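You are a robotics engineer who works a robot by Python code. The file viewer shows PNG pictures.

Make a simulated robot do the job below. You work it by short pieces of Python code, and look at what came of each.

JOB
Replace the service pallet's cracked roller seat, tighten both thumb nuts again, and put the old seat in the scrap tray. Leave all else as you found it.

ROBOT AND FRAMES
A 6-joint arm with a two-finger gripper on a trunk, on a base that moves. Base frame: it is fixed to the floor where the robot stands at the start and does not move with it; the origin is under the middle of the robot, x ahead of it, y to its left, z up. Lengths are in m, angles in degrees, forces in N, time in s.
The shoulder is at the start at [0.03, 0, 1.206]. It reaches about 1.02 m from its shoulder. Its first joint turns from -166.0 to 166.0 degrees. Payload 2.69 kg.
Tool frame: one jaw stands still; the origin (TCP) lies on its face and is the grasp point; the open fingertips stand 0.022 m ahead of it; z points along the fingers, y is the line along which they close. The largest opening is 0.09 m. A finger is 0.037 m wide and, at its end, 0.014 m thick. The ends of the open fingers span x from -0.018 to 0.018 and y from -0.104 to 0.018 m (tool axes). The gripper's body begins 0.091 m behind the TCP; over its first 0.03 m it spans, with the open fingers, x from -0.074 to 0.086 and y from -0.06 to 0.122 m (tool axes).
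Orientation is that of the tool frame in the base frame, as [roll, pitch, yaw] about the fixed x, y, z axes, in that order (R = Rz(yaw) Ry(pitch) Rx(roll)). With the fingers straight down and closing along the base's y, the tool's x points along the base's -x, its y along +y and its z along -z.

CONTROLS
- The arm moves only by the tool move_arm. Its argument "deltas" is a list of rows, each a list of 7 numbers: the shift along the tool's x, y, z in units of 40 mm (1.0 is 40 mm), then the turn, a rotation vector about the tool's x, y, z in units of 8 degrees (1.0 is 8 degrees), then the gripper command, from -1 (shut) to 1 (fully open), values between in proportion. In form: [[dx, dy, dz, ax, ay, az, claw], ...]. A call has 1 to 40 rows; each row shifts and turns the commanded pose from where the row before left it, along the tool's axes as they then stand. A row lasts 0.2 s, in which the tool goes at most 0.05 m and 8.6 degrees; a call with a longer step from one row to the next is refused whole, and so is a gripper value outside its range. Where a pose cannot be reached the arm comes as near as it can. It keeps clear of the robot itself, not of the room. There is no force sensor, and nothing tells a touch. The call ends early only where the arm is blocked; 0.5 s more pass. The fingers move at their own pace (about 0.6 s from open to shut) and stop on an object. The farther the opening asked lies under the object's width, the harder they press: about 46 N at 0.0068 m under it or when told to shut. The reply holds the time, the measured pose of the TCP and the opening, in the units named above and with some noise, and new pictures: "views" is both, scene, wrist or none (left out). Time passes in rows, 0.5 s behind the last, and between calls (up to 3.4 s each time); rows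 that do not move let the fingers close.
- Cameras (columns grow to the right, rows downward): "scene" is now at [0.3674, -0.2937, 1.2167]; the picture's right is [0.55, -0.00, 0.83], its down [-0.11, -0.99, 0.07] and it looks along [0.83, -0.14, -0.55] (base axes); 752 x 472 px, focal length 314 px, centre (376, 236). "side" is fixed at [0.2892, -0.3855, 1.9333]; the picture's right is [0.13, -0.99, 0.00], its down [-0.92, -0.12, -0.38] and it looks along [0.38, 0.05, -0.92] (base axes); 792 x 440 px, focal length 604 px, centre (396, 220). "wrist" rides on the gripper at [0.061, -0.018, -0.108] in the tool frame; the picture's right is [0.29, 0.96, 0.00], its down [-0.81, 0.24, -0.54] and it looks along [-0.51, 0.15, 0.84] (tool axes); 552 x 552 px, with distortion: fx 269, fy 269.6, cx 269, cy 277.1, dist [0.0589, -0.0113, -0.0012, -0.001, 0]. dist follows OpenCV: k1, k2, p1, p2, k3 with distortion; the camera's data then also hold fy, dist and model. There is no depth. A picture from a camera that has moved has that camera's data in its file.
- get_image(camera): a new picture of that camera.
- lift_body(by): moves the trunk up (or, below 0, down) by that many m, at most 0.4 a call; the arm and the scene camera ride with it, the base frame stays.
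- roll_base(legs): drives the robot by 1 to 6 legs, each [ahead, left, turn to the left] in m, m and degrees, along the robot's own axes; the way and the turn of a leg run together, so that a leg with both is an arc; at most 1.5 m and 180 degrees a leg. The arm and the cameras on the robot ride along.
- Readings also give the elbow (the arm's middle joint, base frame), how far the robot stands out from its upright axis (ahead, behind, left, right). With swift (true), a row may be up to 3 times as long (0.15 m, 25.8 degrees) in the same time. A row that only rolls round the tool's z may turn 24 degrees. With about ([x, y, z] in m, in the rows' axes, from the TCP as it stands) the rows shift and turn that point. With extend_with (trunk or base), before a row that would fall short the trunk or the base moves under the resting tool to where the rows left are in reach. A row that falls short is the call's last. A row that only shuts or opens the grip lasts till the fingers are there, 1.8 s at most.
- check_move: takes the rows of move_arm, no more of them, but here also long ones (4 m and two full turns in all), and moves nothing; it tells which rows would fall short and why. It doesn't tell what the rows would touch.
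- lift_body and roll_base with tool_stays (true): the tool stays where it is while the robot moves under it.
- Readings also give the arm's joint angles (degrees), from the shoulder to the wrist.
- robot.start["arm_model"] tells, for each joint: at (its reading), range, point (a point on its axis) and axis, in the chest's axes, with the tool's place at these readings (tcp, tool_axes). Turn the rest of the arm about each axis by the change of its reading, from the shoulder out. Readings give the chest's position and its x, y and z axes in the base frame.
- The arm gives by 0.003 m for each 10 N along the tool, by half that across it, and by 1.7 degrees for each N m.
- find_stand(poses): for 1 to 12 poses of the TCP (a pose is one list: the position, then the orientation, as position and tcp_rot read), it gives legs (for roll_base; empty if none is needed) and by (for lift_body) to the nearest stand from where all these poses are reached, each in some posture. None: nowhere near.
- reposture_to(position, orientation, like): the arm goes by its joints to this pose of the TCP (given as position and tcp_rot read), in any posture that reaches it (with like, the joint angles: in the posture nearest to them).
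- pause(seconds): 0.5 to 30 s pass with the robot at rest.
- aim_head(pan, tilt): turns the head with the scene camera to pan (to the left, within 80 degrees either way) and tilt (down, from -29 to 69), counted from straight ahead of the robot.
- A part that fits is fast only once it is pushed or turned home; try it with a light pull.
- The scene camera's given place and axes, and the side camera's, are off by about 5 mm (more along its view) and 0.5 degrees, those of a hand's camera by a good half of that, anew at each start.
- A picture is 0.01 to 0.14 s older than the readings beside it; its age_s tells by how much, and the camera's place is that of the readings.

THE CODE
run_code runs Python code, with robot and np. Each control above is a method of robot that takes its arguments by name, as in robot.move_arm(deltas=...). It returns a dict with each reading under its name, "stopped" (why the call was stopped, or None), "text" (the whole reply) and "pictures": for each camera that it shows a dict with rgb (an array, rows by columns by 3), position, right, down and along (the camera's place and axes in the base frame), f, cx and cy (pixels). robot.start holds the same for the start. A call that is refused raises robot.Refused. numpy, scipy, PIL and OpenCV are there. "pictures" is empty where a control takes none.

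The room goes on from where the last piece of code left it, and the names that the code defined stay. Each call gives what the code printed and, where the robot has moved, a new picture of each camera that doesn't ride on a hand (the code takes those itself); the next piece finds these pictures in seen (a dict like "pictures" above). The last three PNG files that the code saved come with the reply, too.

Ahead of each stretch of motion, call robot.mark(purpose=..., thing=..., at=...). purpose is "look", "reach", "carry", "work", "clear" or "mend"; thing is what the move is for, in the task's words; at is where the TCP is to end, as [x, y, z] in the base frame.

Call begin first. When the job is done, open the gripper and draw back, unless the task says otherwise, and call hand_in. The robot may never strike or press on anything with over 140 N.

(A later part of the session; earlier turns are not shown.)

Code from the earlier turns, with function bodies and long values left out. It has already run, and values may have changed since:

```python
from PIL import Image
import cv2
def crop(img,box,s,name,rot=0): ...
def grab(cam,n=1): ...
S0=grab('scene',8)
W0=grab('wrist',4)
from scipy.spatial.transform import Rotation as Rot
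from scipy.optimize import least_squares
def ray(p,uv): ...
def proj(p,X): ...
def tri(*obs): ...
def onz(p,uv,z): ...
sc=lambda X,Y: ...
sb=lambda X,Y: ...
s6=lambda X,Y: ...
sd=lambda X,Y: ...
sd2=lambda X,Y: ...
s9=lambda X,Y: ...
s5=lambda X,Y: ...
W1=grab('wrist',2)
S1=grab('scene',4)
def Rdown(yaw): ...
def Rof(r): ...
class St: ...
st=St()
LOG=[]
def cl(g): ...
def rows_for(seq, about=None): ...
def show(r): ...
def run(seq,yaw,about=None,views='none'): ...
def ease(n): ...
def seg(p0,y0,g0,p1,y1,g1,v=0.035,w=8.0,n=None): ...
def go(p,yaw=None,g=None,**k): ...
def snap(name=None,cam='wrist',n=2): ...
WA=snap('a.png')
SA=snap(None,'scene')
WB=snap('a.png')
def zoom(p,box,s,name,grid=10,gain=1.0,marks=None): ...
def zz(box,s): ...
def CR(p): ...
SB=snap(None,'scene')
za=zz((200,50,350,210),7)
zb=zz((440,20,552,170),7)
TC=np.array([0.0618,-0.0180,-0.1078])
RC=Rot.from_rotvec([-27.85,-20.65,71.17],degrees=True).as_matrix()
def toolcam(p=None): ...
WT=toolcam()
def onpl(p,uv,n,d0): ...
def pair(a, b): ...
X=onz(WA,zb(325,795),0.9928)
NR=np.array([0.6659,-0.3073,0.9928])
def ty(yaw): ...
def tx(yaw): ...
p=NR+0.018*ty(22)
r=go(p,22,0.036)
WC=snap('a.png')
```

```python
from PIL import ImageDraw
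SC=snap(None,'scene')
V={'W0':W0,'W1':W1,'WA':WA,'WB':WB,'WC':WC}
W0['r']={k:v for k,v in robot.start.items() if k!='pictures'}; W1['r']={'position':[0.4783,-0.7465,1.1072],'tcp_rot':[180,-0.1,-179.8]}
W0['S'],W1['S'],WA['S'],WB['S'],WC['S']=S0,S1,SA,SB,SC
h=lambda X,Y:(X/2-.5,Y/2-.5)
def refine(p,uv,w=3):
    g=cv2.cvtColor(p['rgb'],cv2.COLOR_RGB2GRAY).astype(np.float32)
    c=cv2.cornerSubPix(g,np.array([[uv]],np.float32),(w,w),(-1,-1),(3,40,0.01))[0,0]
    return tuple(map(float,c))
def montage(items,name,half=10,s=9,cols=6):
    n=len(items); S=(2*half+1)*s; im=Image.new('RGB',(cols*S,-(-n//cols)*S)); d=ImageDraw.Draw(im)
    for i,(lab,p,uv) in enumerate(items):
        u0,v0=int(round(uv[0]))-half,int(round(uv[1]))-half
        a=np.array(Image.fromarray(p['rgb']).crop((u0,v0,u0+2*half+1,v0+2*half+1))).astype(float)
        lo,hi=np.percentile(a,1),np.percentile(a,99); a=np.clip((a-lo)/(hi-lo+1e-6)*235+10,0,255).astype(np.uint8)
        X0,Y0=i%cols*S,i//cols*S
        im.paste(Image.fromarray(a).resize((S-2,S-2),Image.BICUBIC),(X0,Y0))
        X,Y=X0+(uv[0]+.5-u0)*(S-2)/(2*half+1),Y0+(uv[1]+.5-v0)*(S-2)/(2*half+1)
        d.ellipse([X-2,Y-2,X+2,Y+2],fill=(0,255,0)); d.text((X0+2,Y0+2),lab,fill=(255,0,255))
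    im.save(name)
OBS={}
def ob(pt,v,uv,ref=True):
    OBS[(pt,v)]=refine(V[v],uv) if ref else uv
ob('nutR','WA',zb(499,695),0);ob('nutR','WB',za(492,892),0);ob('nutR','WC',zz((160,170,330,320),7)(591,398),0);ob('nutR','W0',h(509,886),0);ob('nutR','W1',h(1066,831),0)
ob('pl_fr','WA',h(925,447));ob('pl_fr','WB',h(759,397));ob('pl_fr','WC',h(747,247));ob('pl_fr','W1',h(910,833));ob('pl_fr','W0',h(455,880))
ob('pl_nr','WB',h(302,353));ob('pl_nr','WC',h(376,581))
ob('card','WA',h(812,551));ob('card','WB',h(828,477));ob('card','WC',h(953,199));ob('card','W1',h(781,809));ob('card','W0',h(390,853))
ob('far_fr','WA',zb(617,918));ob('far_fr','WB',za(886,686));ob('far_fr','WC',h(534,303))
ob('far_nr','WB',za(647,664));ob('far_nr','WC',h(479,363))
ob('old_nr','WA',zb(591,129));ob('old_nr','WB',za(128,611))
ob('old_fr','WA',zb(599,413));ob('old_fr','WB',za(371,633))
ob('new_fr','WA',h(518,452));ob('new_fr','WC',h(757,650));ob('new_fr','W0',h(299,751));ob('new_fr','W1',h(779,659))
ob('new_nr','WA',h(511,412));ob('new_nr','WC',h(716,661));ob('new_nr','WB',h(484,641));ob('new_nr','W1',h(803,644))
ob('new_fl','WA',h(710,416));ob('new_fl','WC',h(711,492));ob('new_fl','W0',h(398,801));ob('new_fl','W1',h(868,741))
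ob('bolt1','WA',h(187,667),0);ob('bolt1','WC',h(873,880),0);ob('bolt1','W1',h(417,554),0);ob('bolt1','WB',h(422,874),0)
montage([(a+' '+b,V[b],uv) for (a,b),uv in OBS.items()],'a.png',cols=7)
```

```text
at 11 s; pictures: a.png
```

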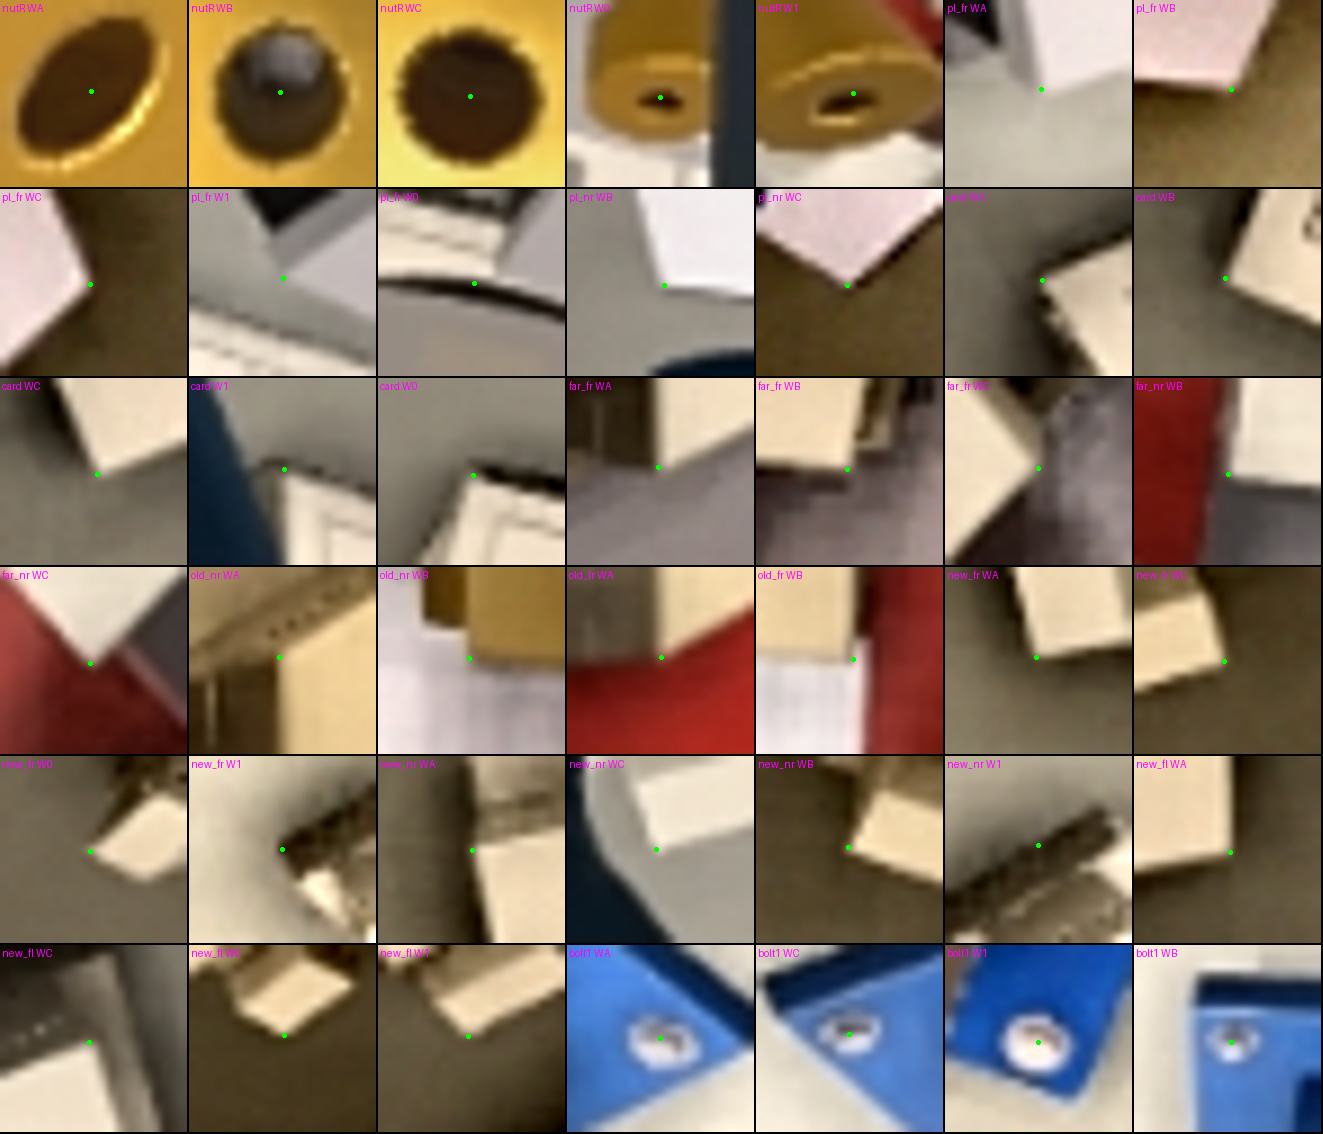

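```python
for k in [('pl_fr','W0'),('new_fr','W1'),('new_nr','W1')]: OBS.pop(k,None)
def nud(k,du,dv): OBS[k]=(OBS[k][0]+du,OBS[k][1]+dv)
nud(('nutR','WA'),-0.3,-0.3); nud(('nutR','W0'),0,0.3); nud(('nutR','W1'),-0.7,1.2); nud(('bolt1','WA'),0.4,0.3); nud(('nutR','WB'),0.1,0.1)
INTR={k:W0[k] for k in('f','fy','cx','cy','dist')}
def mkcam(p,R): 
    q=dict(INTR); q.update(position=p,right=R[:,0],down=R[:,1],along=R[:,2]); return q
rv=lambda w: Rot.from_rotvec(w).as_matrix()
lg=lambda M: Rot.from_matrix(M).as_rotvec()
D=np.pi/180
RS0=Rof(W0['r']).T@CR(S0); TS0=Rof(W0['r']).T@(S0['position']-W0['r']['position'])
class BA: pass
ba=BA()
def solve(views=None,verbose=True,extra=None):
    vs=list(V) if views is None else views
    obs={k:uv for k,uv in OBS.items() if k[1] in vs}
    names=sorted({k[0] for k in obs if sum(1 for j in obs if j[0]==k[0])>1})
    X0=[tri(*[(V[v],uv) for (n,v),uv in obs.items() if n==nm])[0] for nm in names]
    x0=np.r_[np.zeros(18+6*len(vs)),np.ravel(X0)]
    byv={v:[(names.index(n),uv) for (n,w),uv in obs.items() if w==v and n in names] for v in vs}
    pre={v:(np.array(V[v]['r']['position']),Rof(V[v]['r']),CR(V[v]),CR(V[v]['S']) if 'S' in V[v] else None) for v in vs}
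    def unpack(x):
        tn,Rn=TC+x[0:3],RC@rv(x[3:6]); ts,Rs=TS0+x[6:9],RS0@rv(x[9:12]); tt,Rt=tn+x[12:15],Rn@rv(x[15:18])
        poses={v:(pre[v][0]+x[18+6*i:21+6*i],pre[v][1]@rv(x[21+6*i:24+6*i])) for i,v in enumerate(vs)}
        return tn,Rn,ts,Rs,tt,Rt,poses,x[18+6*len(vs):].reshape(-1,3)
    def f(x,rep=False):
        tn,Rn,ts,Rs,tt,Rt,poses,X=unpack(x); res=[(tn-[0.061,-0.018,-0.108])/0.0003,x[12:15]/0.002,x[15:18]/(0.25*D)]
        tc=mkcam(tt,Rt)
        fx=[onpl(tc,(280,226),(0,0,1),0.0215),onpl(tc,(263.5,272),(0,0,1),0.0215)]
        res.append([(fx[0][1]+fx[1][1])/2/0.001,(fx[0][0]+fx[1][0])/2/0.001])
        for i,v in enumerate(vs):
            p,R=poses[v]; w=V[v]
            res+=[x[18+6*i:21+6*i]/0.0007,x[21+6*i:24+6*i]/(0.15*D),(p+R@tn-w['position'])/0.0005,lg(pre[v][2].T@R@Rn)/(0.1*D)]
            if pre[v][3] is not None: res+=[(p+R@ts-w['S']['position'])/0.0005,lg(pre[v][3].T@R@Rs)/(0.1*D)]
            if byv[v]:
                e=np.atleast_2d(proj(mkcam(p+R@tt,R@Rt),X[[j for j,_ in byv[v]]]))-[uv for _,uv in byv[v]]
                res.append(e.ravel()/0.35)
                if rep: print(v,'dp',(x[18+6*i:21+6*i]*1000).round(1),'rms %.2f'%np.sqrt((e**2).mean()),[(names[j],ee.round(1)) for (j,_),ee in zip(byv[v],e) if np.abs(ee).max()>0.8])
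        return np.concatenate(res)
    s=least_squares(f,x0,loss='soft_l1',f_scale=2,x_scale=0.001)
    ba.tn,ba.Rn,ba.ts,ba.Rs,ba.tt,ba.Rt,ba.poses,X=unpack(s.x); ba.X=dict(zip(names,X))
    ba.cam={v:mkcam(p+R@ba.tt,R@ba.Rt) for v,(p,R) in ba.poses.items()}; ba.tool=mkcam(ba.tt,ba.Rt)
    if verbose:
        f(s.x,True); sd_=np.sqrt(np.diag(np.linalg.inv(s.jac.T@s.jac)))
        print('mount err mm',s.x[12:15]*1000,'+-',sd_[12:15]*1000,'deg',s.x[15:18]/D,'chi',2*s.cost,len(s.fun)-len(s.x))
        for n in names: print(n,ba.X[n])
solve()
for v in ('WA','WB','WC'):
    p,R=ba.poses[v]; q,Q=V[v]['cmd']; print(v,(p-q)*1000,lg(R@Q.T)/D)
print('nut in tool',ba.poses['WC'][1].T@(ba.X['nutR']-ba.poses['WC'][0]))
```

```text
W0 dp [-0.2 -0.3 -0.7] rms 0.12 []
W1 dp [-0.8  0.6 -1. ] rms 1.06 [('bolt1', array([ 3.2, -0.6]))]
WA dp [-0.5  0.8  0.9] rms 1.23 [('bolt1', array([-5.4, -0.8]))]
WB dp [ 0.1 -0.   0.5] rms 10.45 [('bolt1', array([46.5,  4.3]))]
WC dp [ 0.2  0.5 -0.7] rms 13.49 [('bolt1', array([ 58.1, -16.3]))]
mount err mm [ 2.4299 -1.4746 -0.9983] +- [0.5189 0.5868 1.5986] deg [-0.2453  0.1188  0.0665] chi 1554.3752602718587 95
bolt1 [ 0.6173 -0.7818  0.9141]
card [ 0.8143 -0.3968  0.9025]
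far_fr [ 0.7028 -0.2933  0.9769]
far_nr [ 0.6812 -0.29    0.9767]
new_fl [ 0.6868 -0.4059  0.9242]
new_fr [ 0.6402 -0.4942  0.924 ]
new_nr [ 0.6211 -0.4845  0.9236]
nutR [ 0.6659 -0.3059  0.9911]
old_fr [ 0.6559 -0.2861  0.9769]
old_nr [ 0.6341 -0.2833  0.9774]
pl_fr [ 0.7529 -0.3368  0.9502]
pl_nr [ 0.5747 -0.3097  0.9524]
WA [-2.1245  0.2357  0.9175] [-0.0165 -0.2634 -0.3172]
WB [-1.0923  2.3708  2.6019] [-0.1441  0.2385  0.0613]
WC [-2.4737  2.6478  1.9567] [ 0.0399 -0.0692 -0.0369]
nut in tool [ 0.0018 -0.0159  0.0408]
at 11 s; pictures: none, as the robot has not moved
```

```python
for k in [k for k in OBS if k[0]=='bolt1']: OBS.pop(k)
solve()
for v in ('WA','WB','WC'):
    p,R=ba.poses[v]; q,Q=V[v]['cmd']; print(v,(p-q)*1000,lg(R@Q.T)/D)
print('nut in tool',ba.poses['WC'][1].T@(ba.X['nutR']-ba.poses['WC'][0]))
print([onpl(ba.tool,uv,(0,0,1),0.0215) for uv in [(280,226),(263.5,272)]])
```

```text
W0 dp [-0.1 -0.2 -0.6] rms 0.12 []
W1 dp [-0.7  0.5 -0.7] rms 0.23 []
WA dp [-0.5  1.   0.7] rms 0.15 []
WB dp [ 0.  -0.   0.4] rms 0.13 []
WC dp [ 0.3  0.4 -0.7] rms 0.12 []
mount err mm [ 1.8688 -1.4316 -0.5861] +- [0.5069 0.5783 1.5401] deg [-0.2088  0.1082  0.0924] chi 42.06479589573529 90
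card [ 0.8135 -0.397   0.9028]
far_fr [ 0.7025 -0.2936  0.9768]
far_nr [ 0.681  -0.2903  0.9767]
new_fl [ 0.6865 -0.406   0.9242]
new_fr [ 0.6398 -0.4939  0.9242]
new_nr [ 0.6208 -0.4841  0.9238]
nutR [ 0.6658 -0.3061  0.9909]
old_fr [ 0.6557 -0.2864  0.9766]
old_nr [ 0.634  -0.2835  0.9771]
pl_fr [ 0.7524 -0.337   0.9503]
pl_nr [ 0.5747 -0.3096  0.9523]
WA [-2.1203  0.3767  0.6785] [ 0.0152 -0.2654 -0.2139]
WB [-1.1688  2.3985  2.4878] [-0.0755  0.246  -0.0439]
WC [-2.3917  2.5993  1.9721] [ 0.0116 -0.0512 -0.1621]
nut in tool [ 0.0015 -0.0158  0.0411]
[array([0.015 , 0.0013, 0.0215]), array([-0.0138,  0.0008,  0.0215])]
at 11 s; pictures: none, as the robot has not moved
```

```python
st.p=st.p+np.array([-0.0021,0.0025,0.0021])
NR=ba.X['nutR'].copy()
RN=0.0128
def atnut(N,yaw,z,off=RN):
    p=np.array(N,float)+off*ty(yaw); p[2]=z; return p
ZG=1.0025
robot.mark(purpose='reach',thing='right thumb nut',at=atnut(NR,22,ZG).tolist())
s=seg(st.p,22,0.036,atnut(NR,22,ZG+0.016,0.017),22,0.036,n=2)
s+=seg(s[-1][0],22,0.036,atnut(NR,22,ZG,0.0165),22,0.036,n=3)
s+=[(atnut(NR,22,ZG,0.0135),Rdown(22),0.030),(atnut(NR,22,ZG),Rdown(22),0.0),(atnut(NR,22,ZG),Rdown(22),0.0)]
r=run(s,22)
def shot(name=None):
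    w=snap(name); w['S']=snap(None,'scene',1); return w
def est(w):
    # tool pose from the three noisy readings
    R0=Rof(w['r']); Rs=[R0,CR(w)@ba.Rn.T,CR(w['S'])@ba.Rs.T]
    R=Rot.from_matrix(Rs).mean([0.45,1,1]).as_matrix()
    p=np.average([w['r']['position'],w['position']-R@ba.tn,w['S']['position']-R@ba.ts],0,[0.5,1,1])
    return p,R
def wcam(w):
    p,R=est(w); return mkcam(p+R@ba.tt,R@ba.Rt)
WD=shot('a.png'); p,R=est(WD); print(p,(p-st.p)*1000,lg(R@st.R.T)/D)
zoom(WD,(160,170,330,320),7,'b.png',gain=1.3,marks=proj(wcam(WD),NR))
```

```text
t 13.1 pos [0.6706, -0.3181, 1.0022] rot [179.7, 0.1, 22.0] gap 0.0264 j7 163.0 err mm [ 0.  -0.1 -0.3] deg [-0.32 -0.02  0.  ]  
[ 0.6704 -0.3185  1.0014] [-0.1533 -0.4582 -1.0861] [-0.3643 -0.034  -0.0515]
at 13 s; pictures: scene, side, a.png, b.png
```

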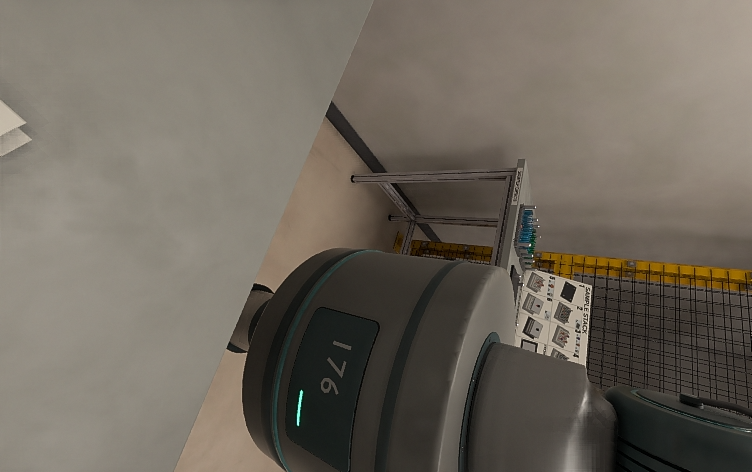

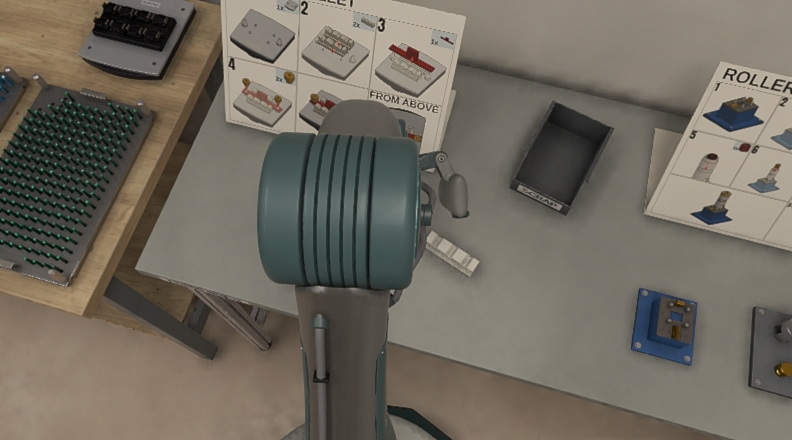

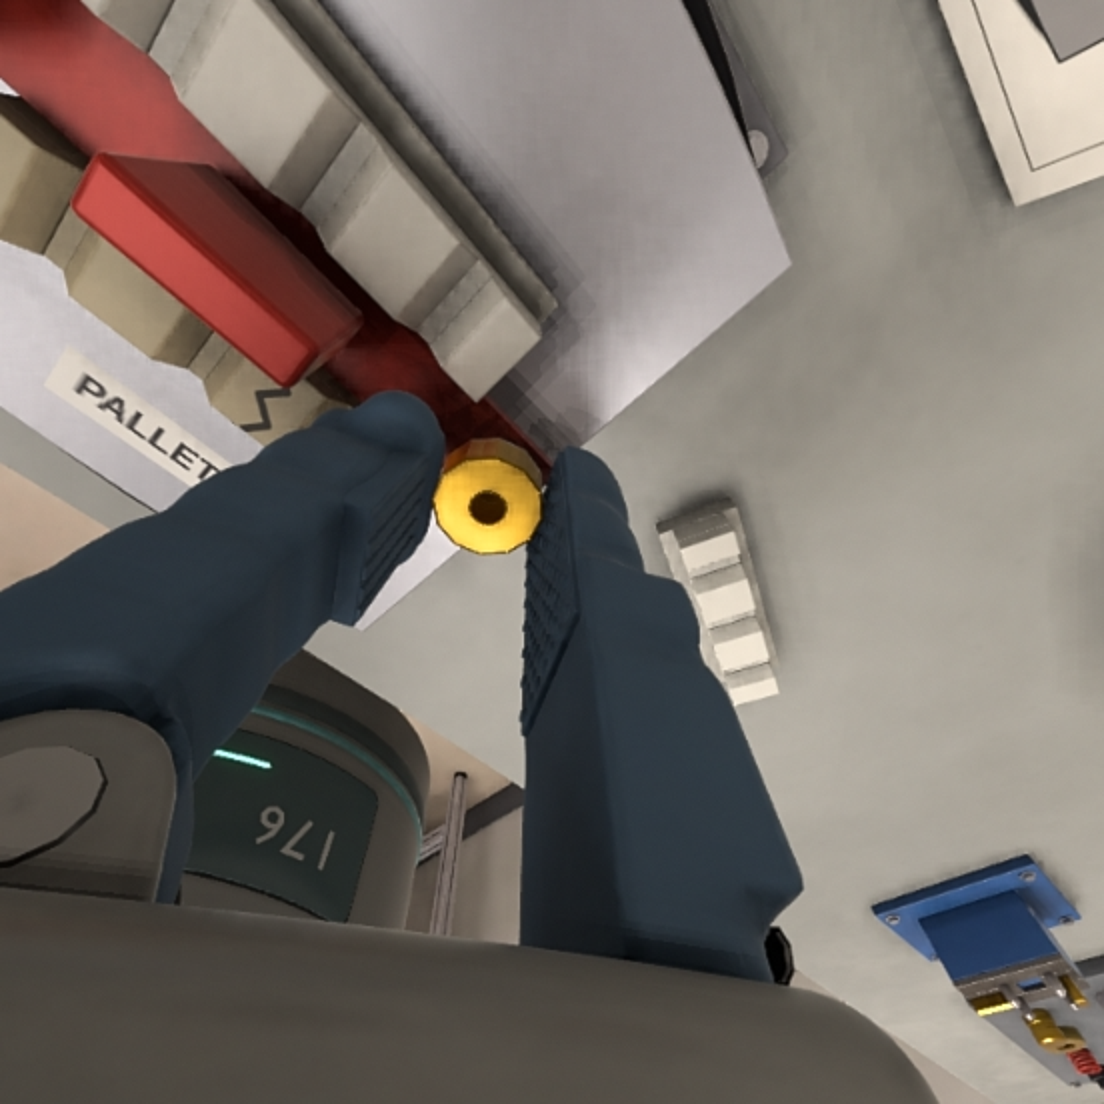

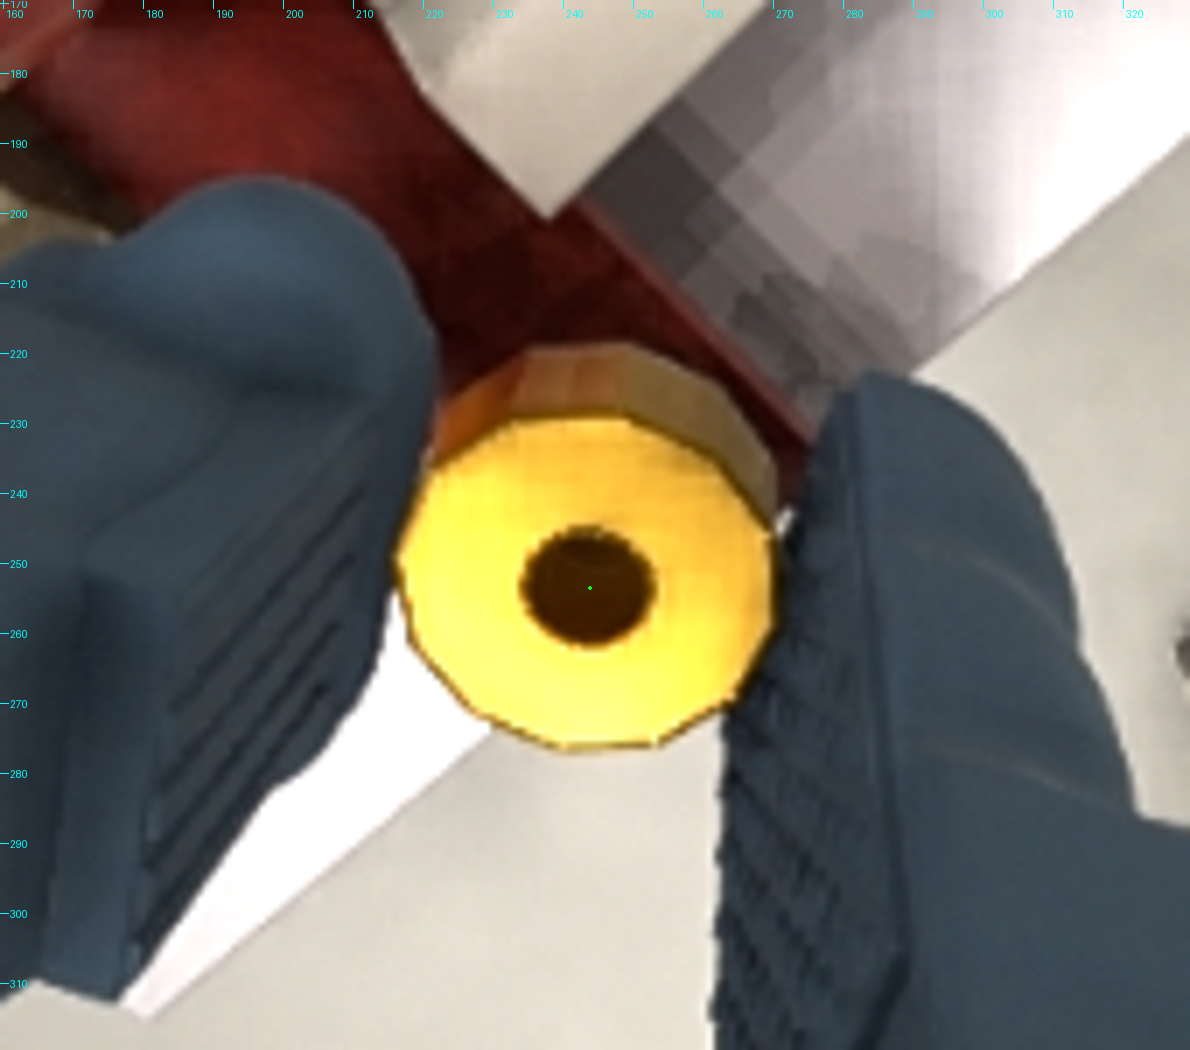

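```python
RN=0.0132
def turnseq(N,y0,y1,z0,z1,g0,g1,off0=RN,off1=None,step=21.0):
    off1=off0 if off1 is None else off1
    n=2
    while np.diff(np.r_[0,ease(n)]).max()*abs(y1-y0)>step: n+=1
    return [(atnut(N,y0+(y1-y0)*s,z0+(z1-z0)*s,off0+(off1-off0)*s),Rdown(y0+(y1-y0)*s),g0+(g1-g0)*s) for s in ease(n)]
AB=[0,-RN,0]
s=turnseq(NR,22,352,ZG,ZG+0.002,0,0)
print(robot.check_move(deltas=rows_for(s,AB),about=AB)['text'],len(s))
robot.mark(purpose='work',thing='right thumb nut',at=s[-1][0].tolist())
r=run(s,352,AB); print(r['text'])
WE=shot('a.png'); p,R=est(WE); print(p,(p-st.p)*1000,lg(R@st.R.T)/D)
zoom(WE,(160,170,330,320),7,'b.png',gain=1.3,marks=proj(wcam(WE),NR))
```

```text
every row is in reach 18
Traceback (most recent call last):
  File "code18", line 12, in <module>
    r=run(s,352,AB); print(r['text'])
  File "code8", line 21, in run
    r=robot.move_arm(deltas=rows,views=views,**kw)
Refused: row 2 steps farther than a row can; nothing moved
at 13 s; pictures: scene, side
```

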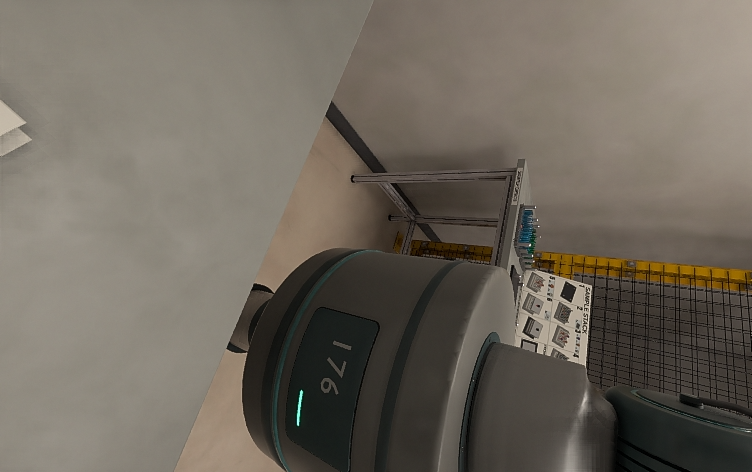

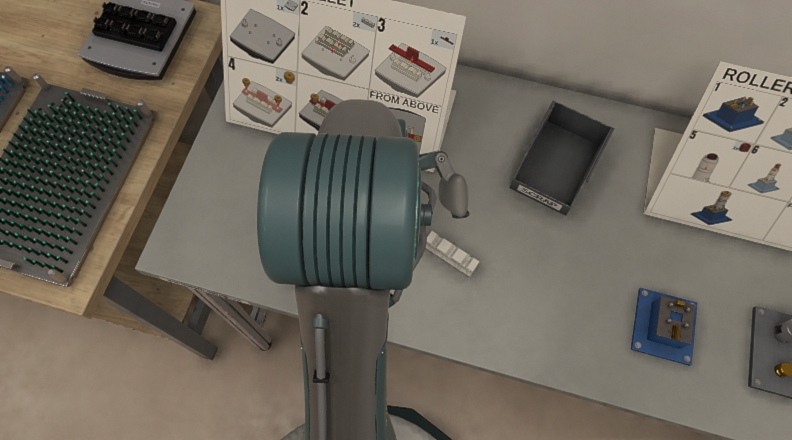

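```python
def rows_for(seq,about=None):
    rows=[];p,R=st.p,st.R; a=np.zeros(3) if about is None else np.array(about)
    for q,Q,g in seq:
        d=R.T@((q+Q@a)-(p+R@a)); w=Rot.from_matrix(R.T@Q).as_rotvec(degrees=True)
        w[np.abs(w)<1e-6]=0; d[np.abs(d)<1e-8]=0
        rows.append([float(x) for x in (*(d/0.04),*(w/8),cl(g))]); p,R=q,Q
    return rows
def turnseq(N,y0,y1,za,zb_,g,off=RN,step=21.0):
    # za: height after the first (slow) row, zb_: after the last (slow) row
    sg=np.sign(y1-y0); tot=abs(y1-y0)
    if tot>=60:
        m=int(np.ceil((tot-42)/step)); steps=[7,14]+[(tot-42)/m]*m+[14,7]
    else:
        m=int(np.ceil(tot/8.0)); steps=[tot/m]*m
    ys=y0+sg*np.cumsum(steps)
    return [(atnut(N,y,za if i<len(ys)-1 else zb_,off),Rdown(y),g) for i,y in enumerate(ys)]
s=turnseq(NR,22,352,ZG+0.001,ZG+0.002,0)
r=run(s,352,AB); print(r['text'])
WE=shot('a.png'); p,R=est(WE); print(p,(p-st.p)*1000,lg(R@st.R.T)/D)
zoom(WE,(160,170,330,320),7,'b.png',gain=1.3,marks=proj(wcam(WE),NR))
```

```text
Traceback (most recent call last):
  File "code19", line 19, in <module>
    r=run(s,352,AB); print(r['text'])
  File "code8", line 21, in run
    r=robot.move_arm(deltas=rows,views=views,**kw)
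Refused: row 2 steps farther than a row can; nothing moved
at 13 s; pictures: scene, side
```

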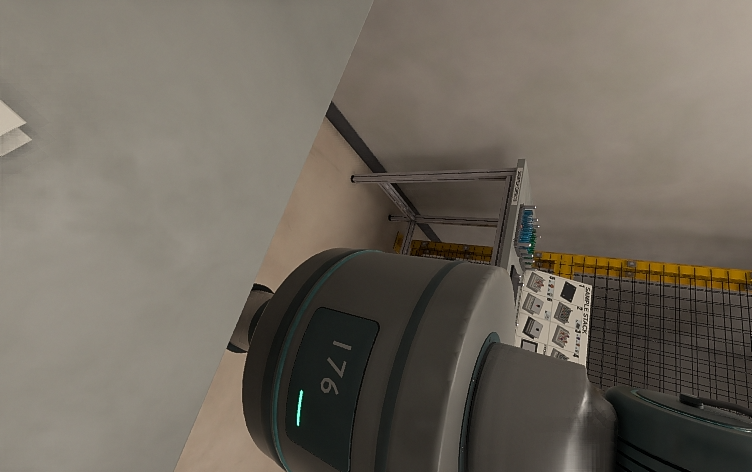

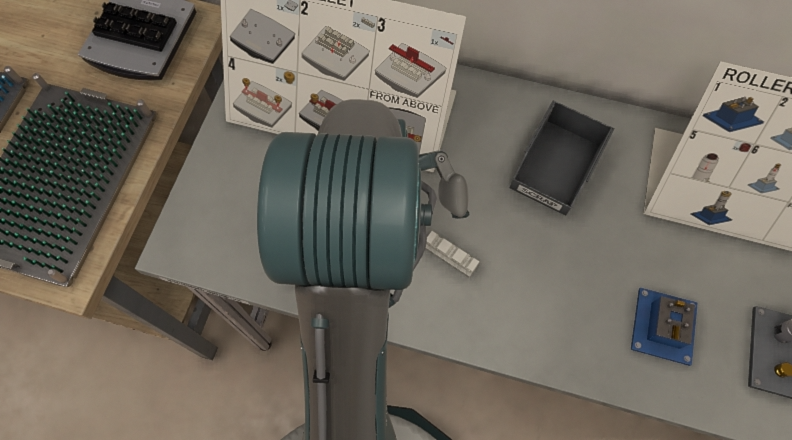

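```python
def turnseq(N,y0,y1,z0,z1,g0,g1=None,off0=RN,off1=None,step=8.55):
    off1=off0 if off1 is None else off1; g1=g0 if g1 is None else g1
    n=1
    while np.diff(np.r_[0,ease(n)]).max()*abs(y1-y0)>step: n+=1
    S=ease(n)
    if n>40:
        n=int(np.ceil(abs(y1-y0)/step)); S=np.arange(1,n+1)/n
    return [(atnut(N,y0+(y1-y0)*s,z0+(z1-z0)*s,off0+(off1-off0)*s),Rdown(y0+(y1-y0)*s),g0+(g1-g0)*s) for s in S]
s=turnseq(NR,22,352,ZG,ZG+0.002,0); print(len(s))
r=run(s,352,AB); print(r['text'])
WE=shot('a.png'); p,R=est(WE); print(p,(p-st.p)*1000,lg(R@st.R.T)/D)
zoom(WE,(160,170,330,320),7,'b.png',gain=1.3,marks=proj(wcam(WE),NR))
```

```text
39
t 21.4 pos [0.6633, -0.3188, 1.0041] rot [179.6, 0.3, -7.8] gap 0.0264 j7 -167.5 err mm [-0.6  0.4 -0.4] deg [-0.35  0.35  0.2 ]  
time_s: 21.4
position: [0.6633, -0.3188, 1.0041]
tcp_rot: [179.6, 0.3, -7.8]
finger_gap: 0.0264
joint angles: [-4.0, 27.6, 0.0, 122.4, -0.6, 30.2, -167.5]
elbow: [0.4398, -0.3367, 1.5487]
joints allow a turn about the tool's z of: [340.0, 0.0]
trunk travel left (down, up): [-0.275, 0.265]
robot x, y, heading: [0.1899, -0.3544, -0.0]
stands out: [0.565, 0.27, 0.27, 0.27]
chest position: [0.1918, -0.3503, 1.2049]
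chest axes: [[1.0, 0.0032, -0.003], [-0.0032, 1.0, -0.0002], [0.003, 0.0002, 1.0]]
head pan, tilt: [-56.5, 7.9]
[ 0.6642 -0.3191  1.0034] [ 0.2472  0.0773 -1.1139] [-0.3409  0.3642  0.199 ]
at 21 s; pictures: scene, side, a.png, b.png
```

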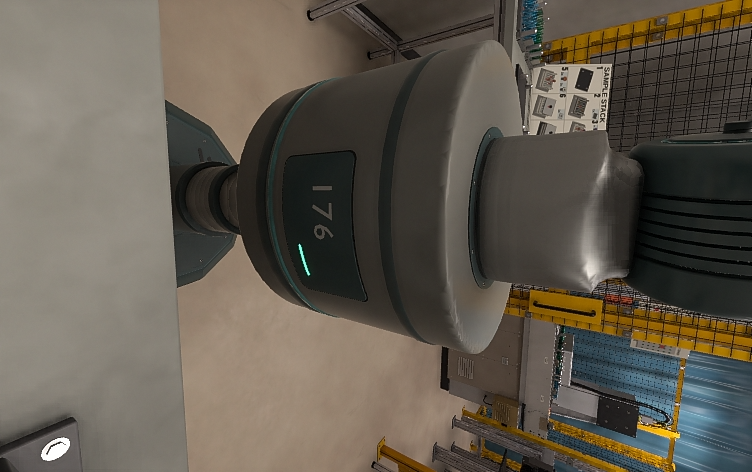

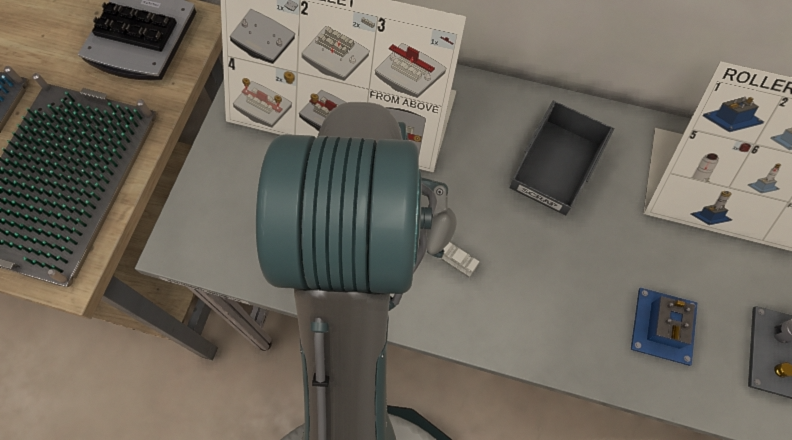

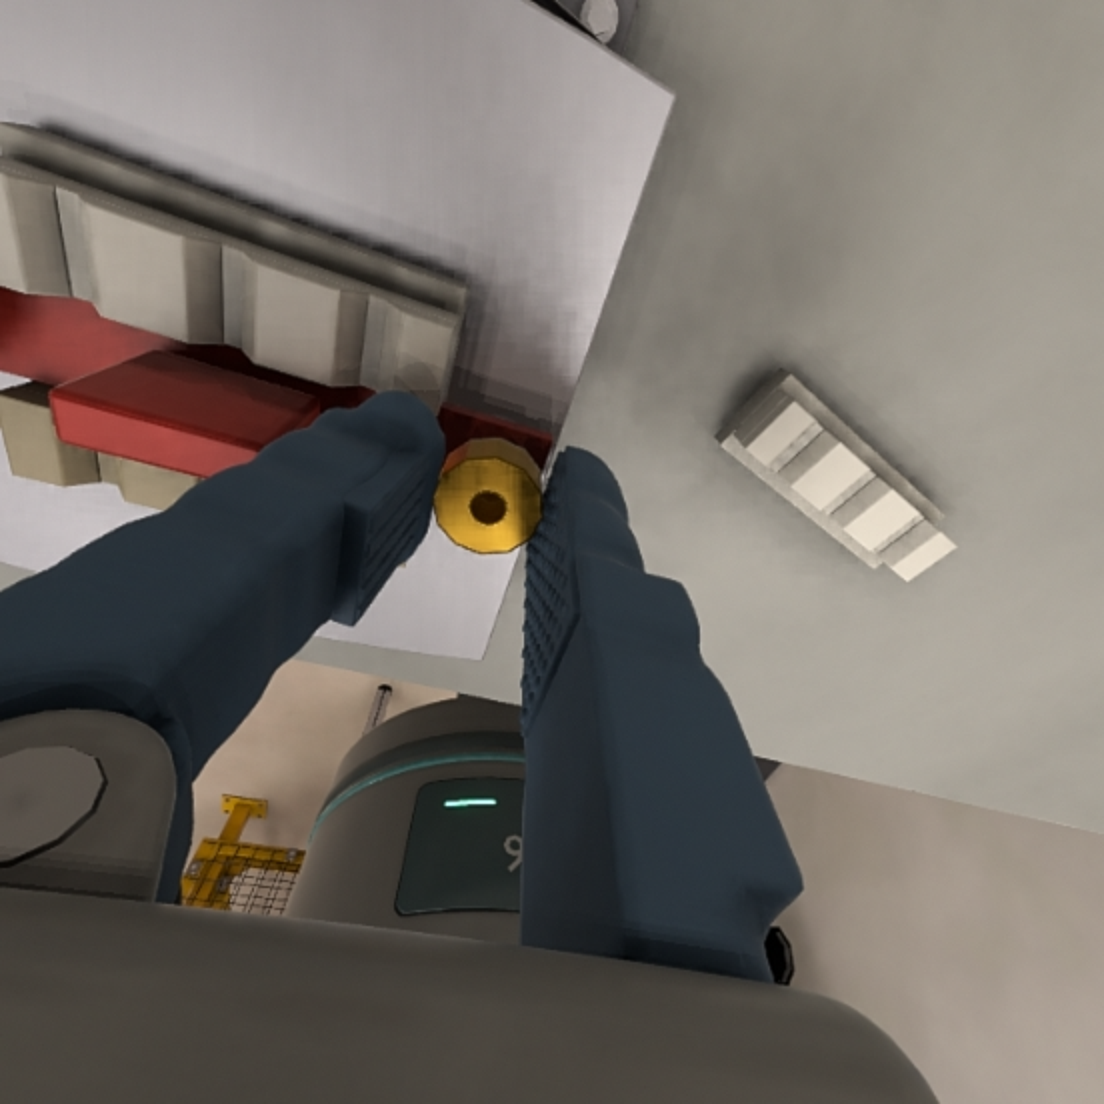

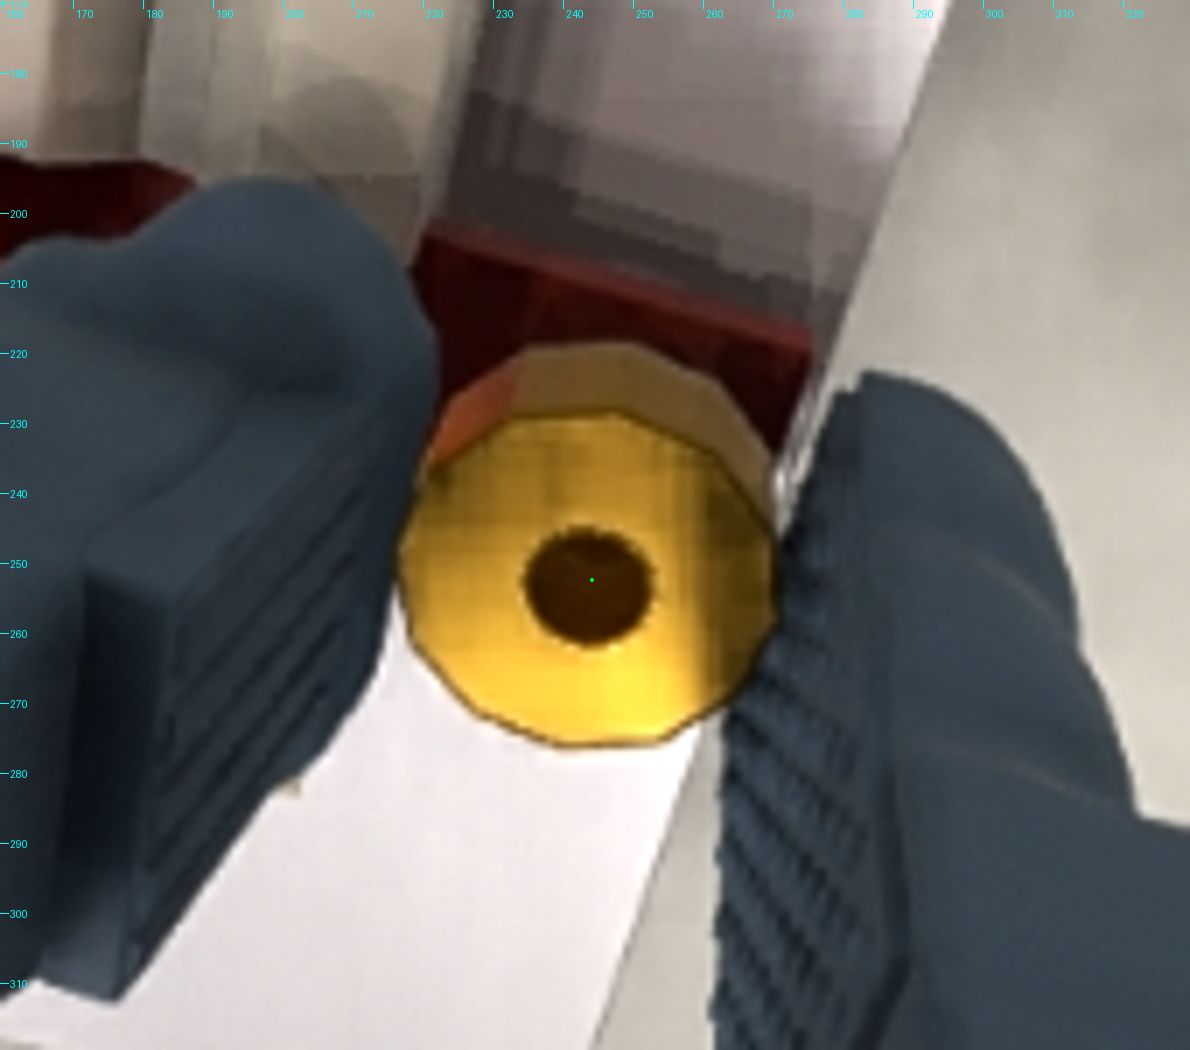

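```python
V['WD']=WD;V['WE']=WE
for pt,v,uv in [('pl_fr','WD',(791,263)),('pl_nr','WD',(361,630)),('card','WD',(1016,206)),('far_fr','WD',(543,335)),('far_nr','WD',(476,403)),('new_fr','WD',(778,693)),('new_fl','WD',(732,530)),
 ('pl_fr','WE',(676,96)),('pl_nr','WE',(482,660)),('far_fr','WE',(456,327)),('new_fr','WE',(957,546)),('new_nr','WE',(908,582)),('new_fl','WE',(794,401)),
 ('new_nl','WE',(747,445)),('new_nl','WA',(709,372)),('new_nl','WD',(681,550)),('new_nl','WC',(665,510)),
 ('old_nl','WC',(35,178)),('old_nl','WE',(13,474))]:
    ob(pt,v,h(*uv))
zc=zz((160,170,330,320),7)
ob('nutR','WD',zc(588,587),0)
montage([(a+' '+b,V[b],uv) for (a,b),uv in OBS.items() if b in('WD','WE') or a in('new_nl','old_nl')],'a.png',cols=7)
solve()
for v in ('WC','WD','WE'):
    p,R=ba.poses[v]; q,Q=V[v]['cmd']; print(v,p,(p-q)*1000,lg(R@Q.T)/D)
p,R=ba.poses['WD']; NT=R.T@(ba.X['nutR']-p); print('nut in tool',NT)
p,R=ba.poses['WE']; print('nut now',p+R@NT,(p+R@NT-ba.X['nutR'])*1000)
```

```text
W0 dp [-0.  -0.2 -0.5] rms 0.13 []
W1 dp [-0.6  0.5 -0.6] rms 0.24 []
WA dp [-0.5  0.8  0.7] rms 0.18 []
WB dp [-0.1 -0.   0.6] rms 0.19 []
WC dp [ 0.1  0.5 -0.7] rms 0.18 []
WD dp [-0.1 -0.3 -0.4] rms 0.18 []
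WE dp [ 0.7 -0.3 -0.7] rms 0.32 [('far_fr', array([-0.3,  0.9]))]
mount err mm [ 1.9292 -1.2513 -0.7191] +- [0.4234 0.4501 1.5455] deg [-0.1968  0.081   0.0797] chi 77.33841050857751 148
card [ 0.8135 -0.397   0.9026]
far_fr [ 0.7027 -0.2937  0.9766]
far_nr [ 0.6811 -0.2903  0.9768]
new_fl [ 0.6864 -0.4059  0.9241]
new_fr [ 0.6398 -0.4939  0.9242]
new_nl [ 0.6674 -0.3958  0.9238]
new_nr [ 0.6207 -0.4839  0.9242]
nutR [ 0.6658 -0.3062  0.9908]
old_fr [ 0.6558 -0.2863  0.9764]
old_nl [ 0.6484 -0.1846  0.9775]
old_nr [ 0.634  -0.2834  0.9769]
pl_fr [ 0.7526 -0.337   0.9501]
pl_nr [ 0.5741 -0.3096  0.9511]
WC [ 0.6701 -0.3213  1.032 ] [-2.5082  2.659   2.0233] [ 0.0176 -0.0412 -0.1389]
WD [ 0.6705 -0.3184  1.0018] [-0.0317 -0.4247 -0.6847] [-0.3868 -0.0158 -0.0299]
WE [ 0.664  -0.3191  1.0034] [ 0.068   0.0964 -1.0959] [-0.3177  0.3492  0.2001]
nut in tool [ 0.0002 -0.0132  0.0109]
nut now [ 0.666  -0.3061  0.9924] [0.1587 0.0557 1.5887]
at 21 s; pictures: a.png
```

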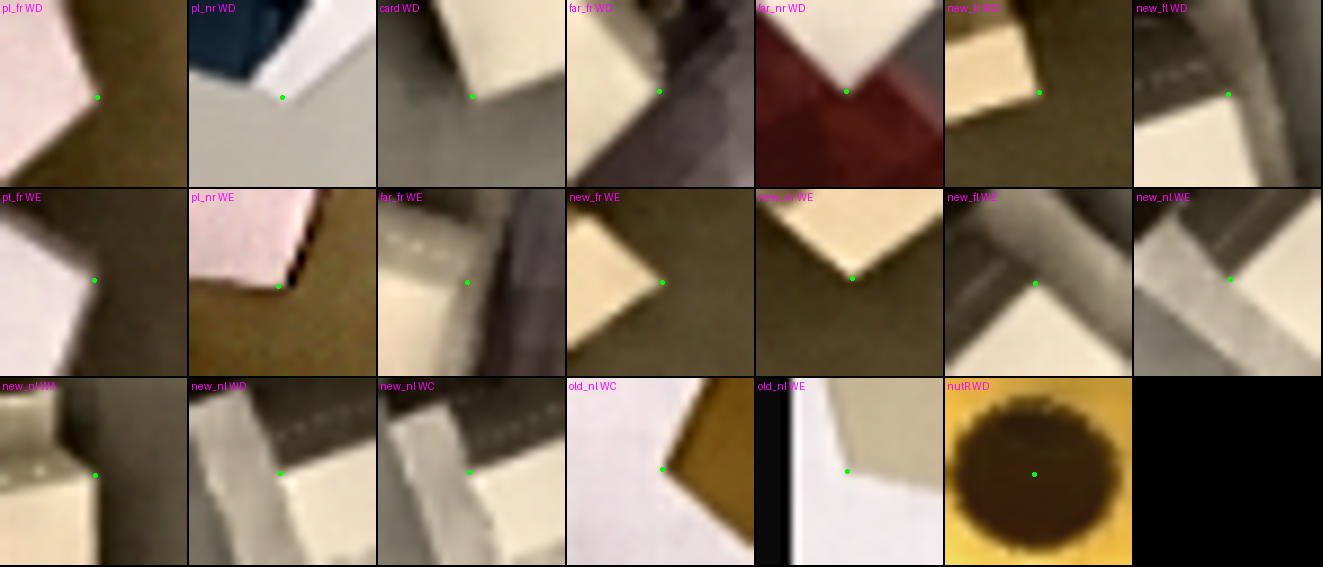

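```python
NR=ba.X['nutR'].copy()
for d in (0.008,0.012,0.016,0.02): print(d,proj(ba.cam['WB'],NR-[0,0,d]))
def track(w0,w1,pts,win=15):
    g0=cv2.cvtColor(w0['rgb'],cv2.COLOR_RGB2GRAY); g1=cv2.cvtColor(w1['rgb'],cv2.COLOR_RGB2GRAY)
    a=np.array(pts,np.float32).reshape(-1,1,2)
    b,ok,err=cv2.calcOpticalFlowPyrLK(g0,g1,a,None,winSize=(win,win),maxLevel=2)
    return b.reshape(-1,2),ok.ravel()
def pnp(w,X,uv,sig=0.3):
    p0,R0=est(w)
    def f(x):
        p,R=p0+x[:3],R0@rv(x[3:])
        return np.r_[(np.atleast_2d(proj(mkcam(p+R@ba.tt,R@ba.Rt),X))-uv).ravel()/sig,x[:3]/0.00035,x[3:]/(0.07*D)]
    s=least_squares(f,np.zeros(6),loss='soft_l1',f_scale=2,x_scale=0.001)
    return p0+s.x[:3],R0@rv(s.x[3:]),np.sqrt(np.mean(s.fun[:-6]**2))*sig
def relpose(w,ref):
    nm=[k[0] for k in OBS if k[1]==ref and k[0] in ba.X and not k[0].startswith('nut')]
    X=np.array([ba.X[n] for n in nm]); uv0=np.array([OBS[(n,ref)] for n in nm])
    uv,ok=track(V[ref],w,uv0); uv=uv-uv0+proj(ba.cam[ref],X)
    return pnp(w,X[ok>0],uv[ok>0])
r=go(st.p+[0,0,0.003],n=1)
WF=shot(); p,R,e=relpose(WF,'WE'); print(p,e,(p-st.p)*1000,lg(R@st.R.T)/D,'nut',(p+R@NT-NR)*1000)
zoom(WF,(160,170,330,320),7,'b.png',gain=1.3)
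```

```text
0.008 [269.8829 174.2998]
0.012 [269.8762 172.962 ]
0.016 [269.8697 171.6718]
0.02 [269.8634 170.4265]
t 21.9 pos [0.6656, -0.3191, 1.0048] rot [179.3, 0.2, -7.9] gap 0.0264 j7 -166.6 err mm [ 1.7  0.1 -2.7] deg [-0.67  0.29  0.1 ]  
[ 0.6643 -0.3187  1.0046] 0.6831821760946056 [ 0.4082  0.5002 -2.9318] [-0.5942  0.3898  0.1105] nut [0.5115 0.4032 2.6886]
at 22 s; pictures: scene, side, b.png
```

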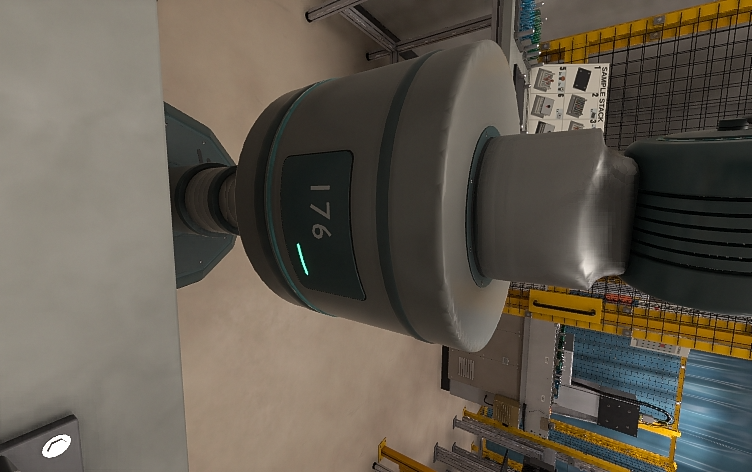

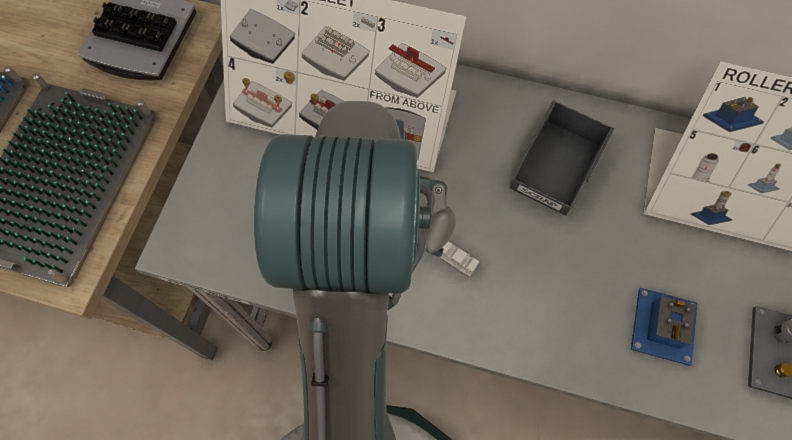

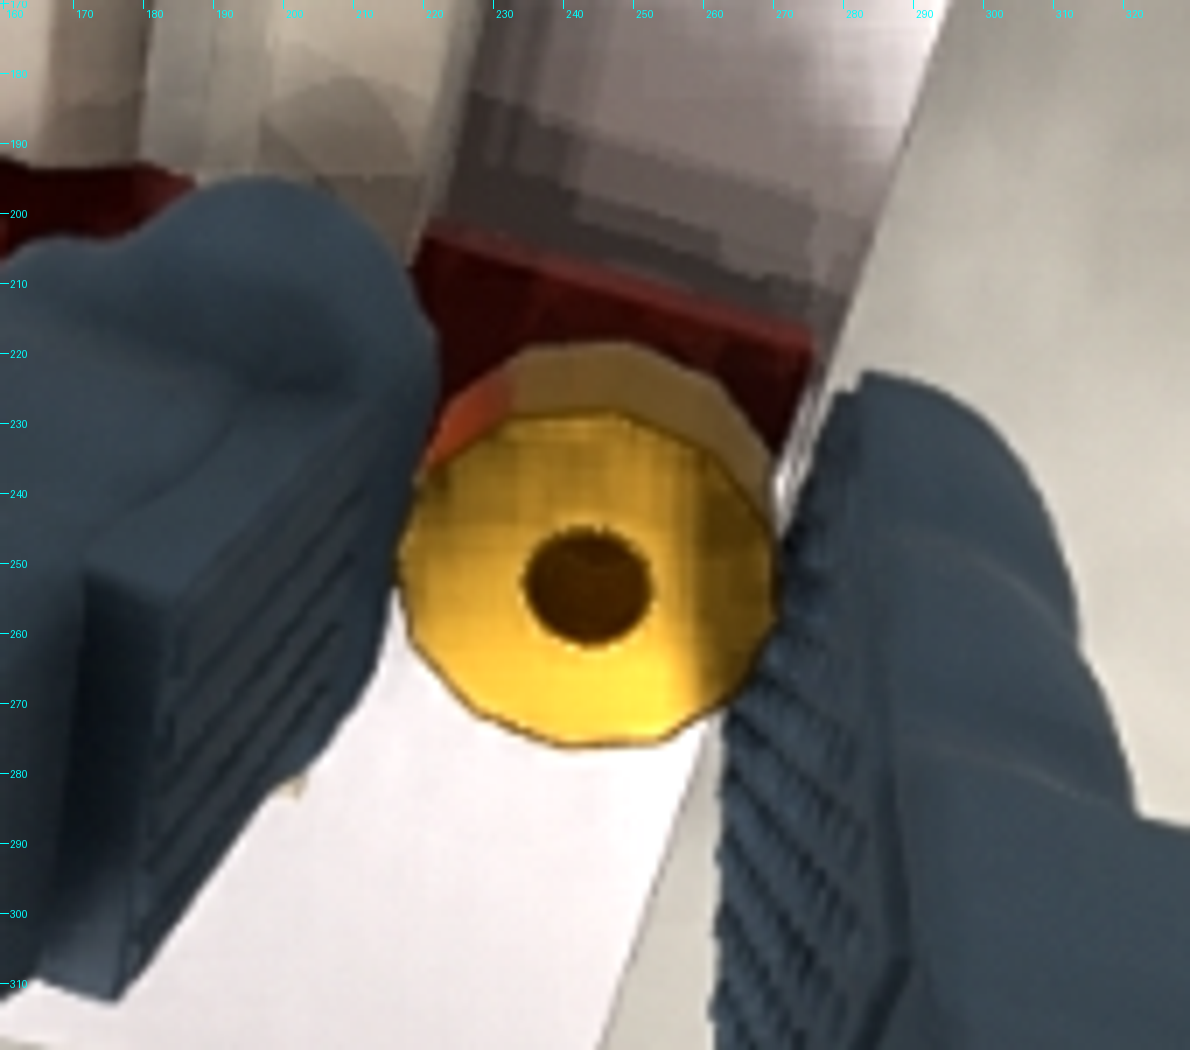

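```python
def run(seq,yaw,about=None,swift=False):
    rows=rows_for(seq,about); kw={} if about is None else {'about':[float(x) for x in about]}
    if swift: kw['swift']=True
    r=robot.move_arm(deltas=rows,views='none',**kw)
    st.p,st.R,st.g=np.array(seq[-1][0]),seq[-1][1],seq[-1][2]; st.yaw=yaw; st.last=r
    LOG.append((st.p.copy(),st.R.copy(),st.g,{k:v for k,v in r.items() if k!='pictures'})); show(r)
    if r['stopped'] or 'short' in r['text']: print(r['text']); raise RuntimeError('stopped')
    return r
OFF=0.0168; GO=0.0345
def rewind(N,y1,z,relax=None):
    y0=st.yaw; s=[]
    p=st.p.copy()
    if relax is not None: p[2]=relax; s.append((p,st.R,0))
    s.append((p,st.R,GO))
    s.append((atnut(N,y0,z,OFF),Rdown(y0),GO))
    s+=turnseq(N,y0,y1,z,z,GO,off0=OFF,step=18)
    s+=[(atnut(N,y1,z,OFF),Rdown(y1),GO),(atnut(N,y1,z,RN),Rdown(y1),GO),(atnut(N,y1,z,RN),Rdown(y1),0)]
    return run(s,y1,[0,-OFF,0],swift=True)
z=ZG+0.0012
r=rewind(NR,22,z,relax=ZG+0.002)
WG=shot(); zoom(WG,(160,170,330,320),7,'a.png',gain=1.3)
p,R,e=relpose(WG,'WD'); print(p,e,(p-st.p)*1000,lg(R@st.R.T)/D)
assert 0.024<r['finger_gap']<0.028
r=run(turnseq(NR,22,352,z,z+0.0045,0),352,AB)
WH=shot(); zoom(WH,(160,170,330,320),7,'b.png',gain=1.3)
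p,R,e=relpose(WH,'WE'); print(p,e,(p-st.p)*1000,lg(R@st.R.T)/D)
```

```text
t 27.9 pos [0.6708, -0.3196, 1.0055] rot [-179.9, 0.0, 22.0] gap 0.0 j7 161.9 err mm [ 0.1 -1.2  1.8] deg [ 0.09  0.04 -0.  ]  
[ 0.6709 -0.3193  1.0062] 11.883706922890646 [ 0.177  -0.8907  2.4547] [ 0.0616 -0.2071 -0.0406]
Traceback (most recent call last):
  File "code23", line 24, in <module>
    assert 0.024<r['finger_gap']<0.028
           ^^^^^^^^^^^^^^^^^^^^^^^^^^^
AssertionError
at 28 s; pictures: scene, side, a.png
```

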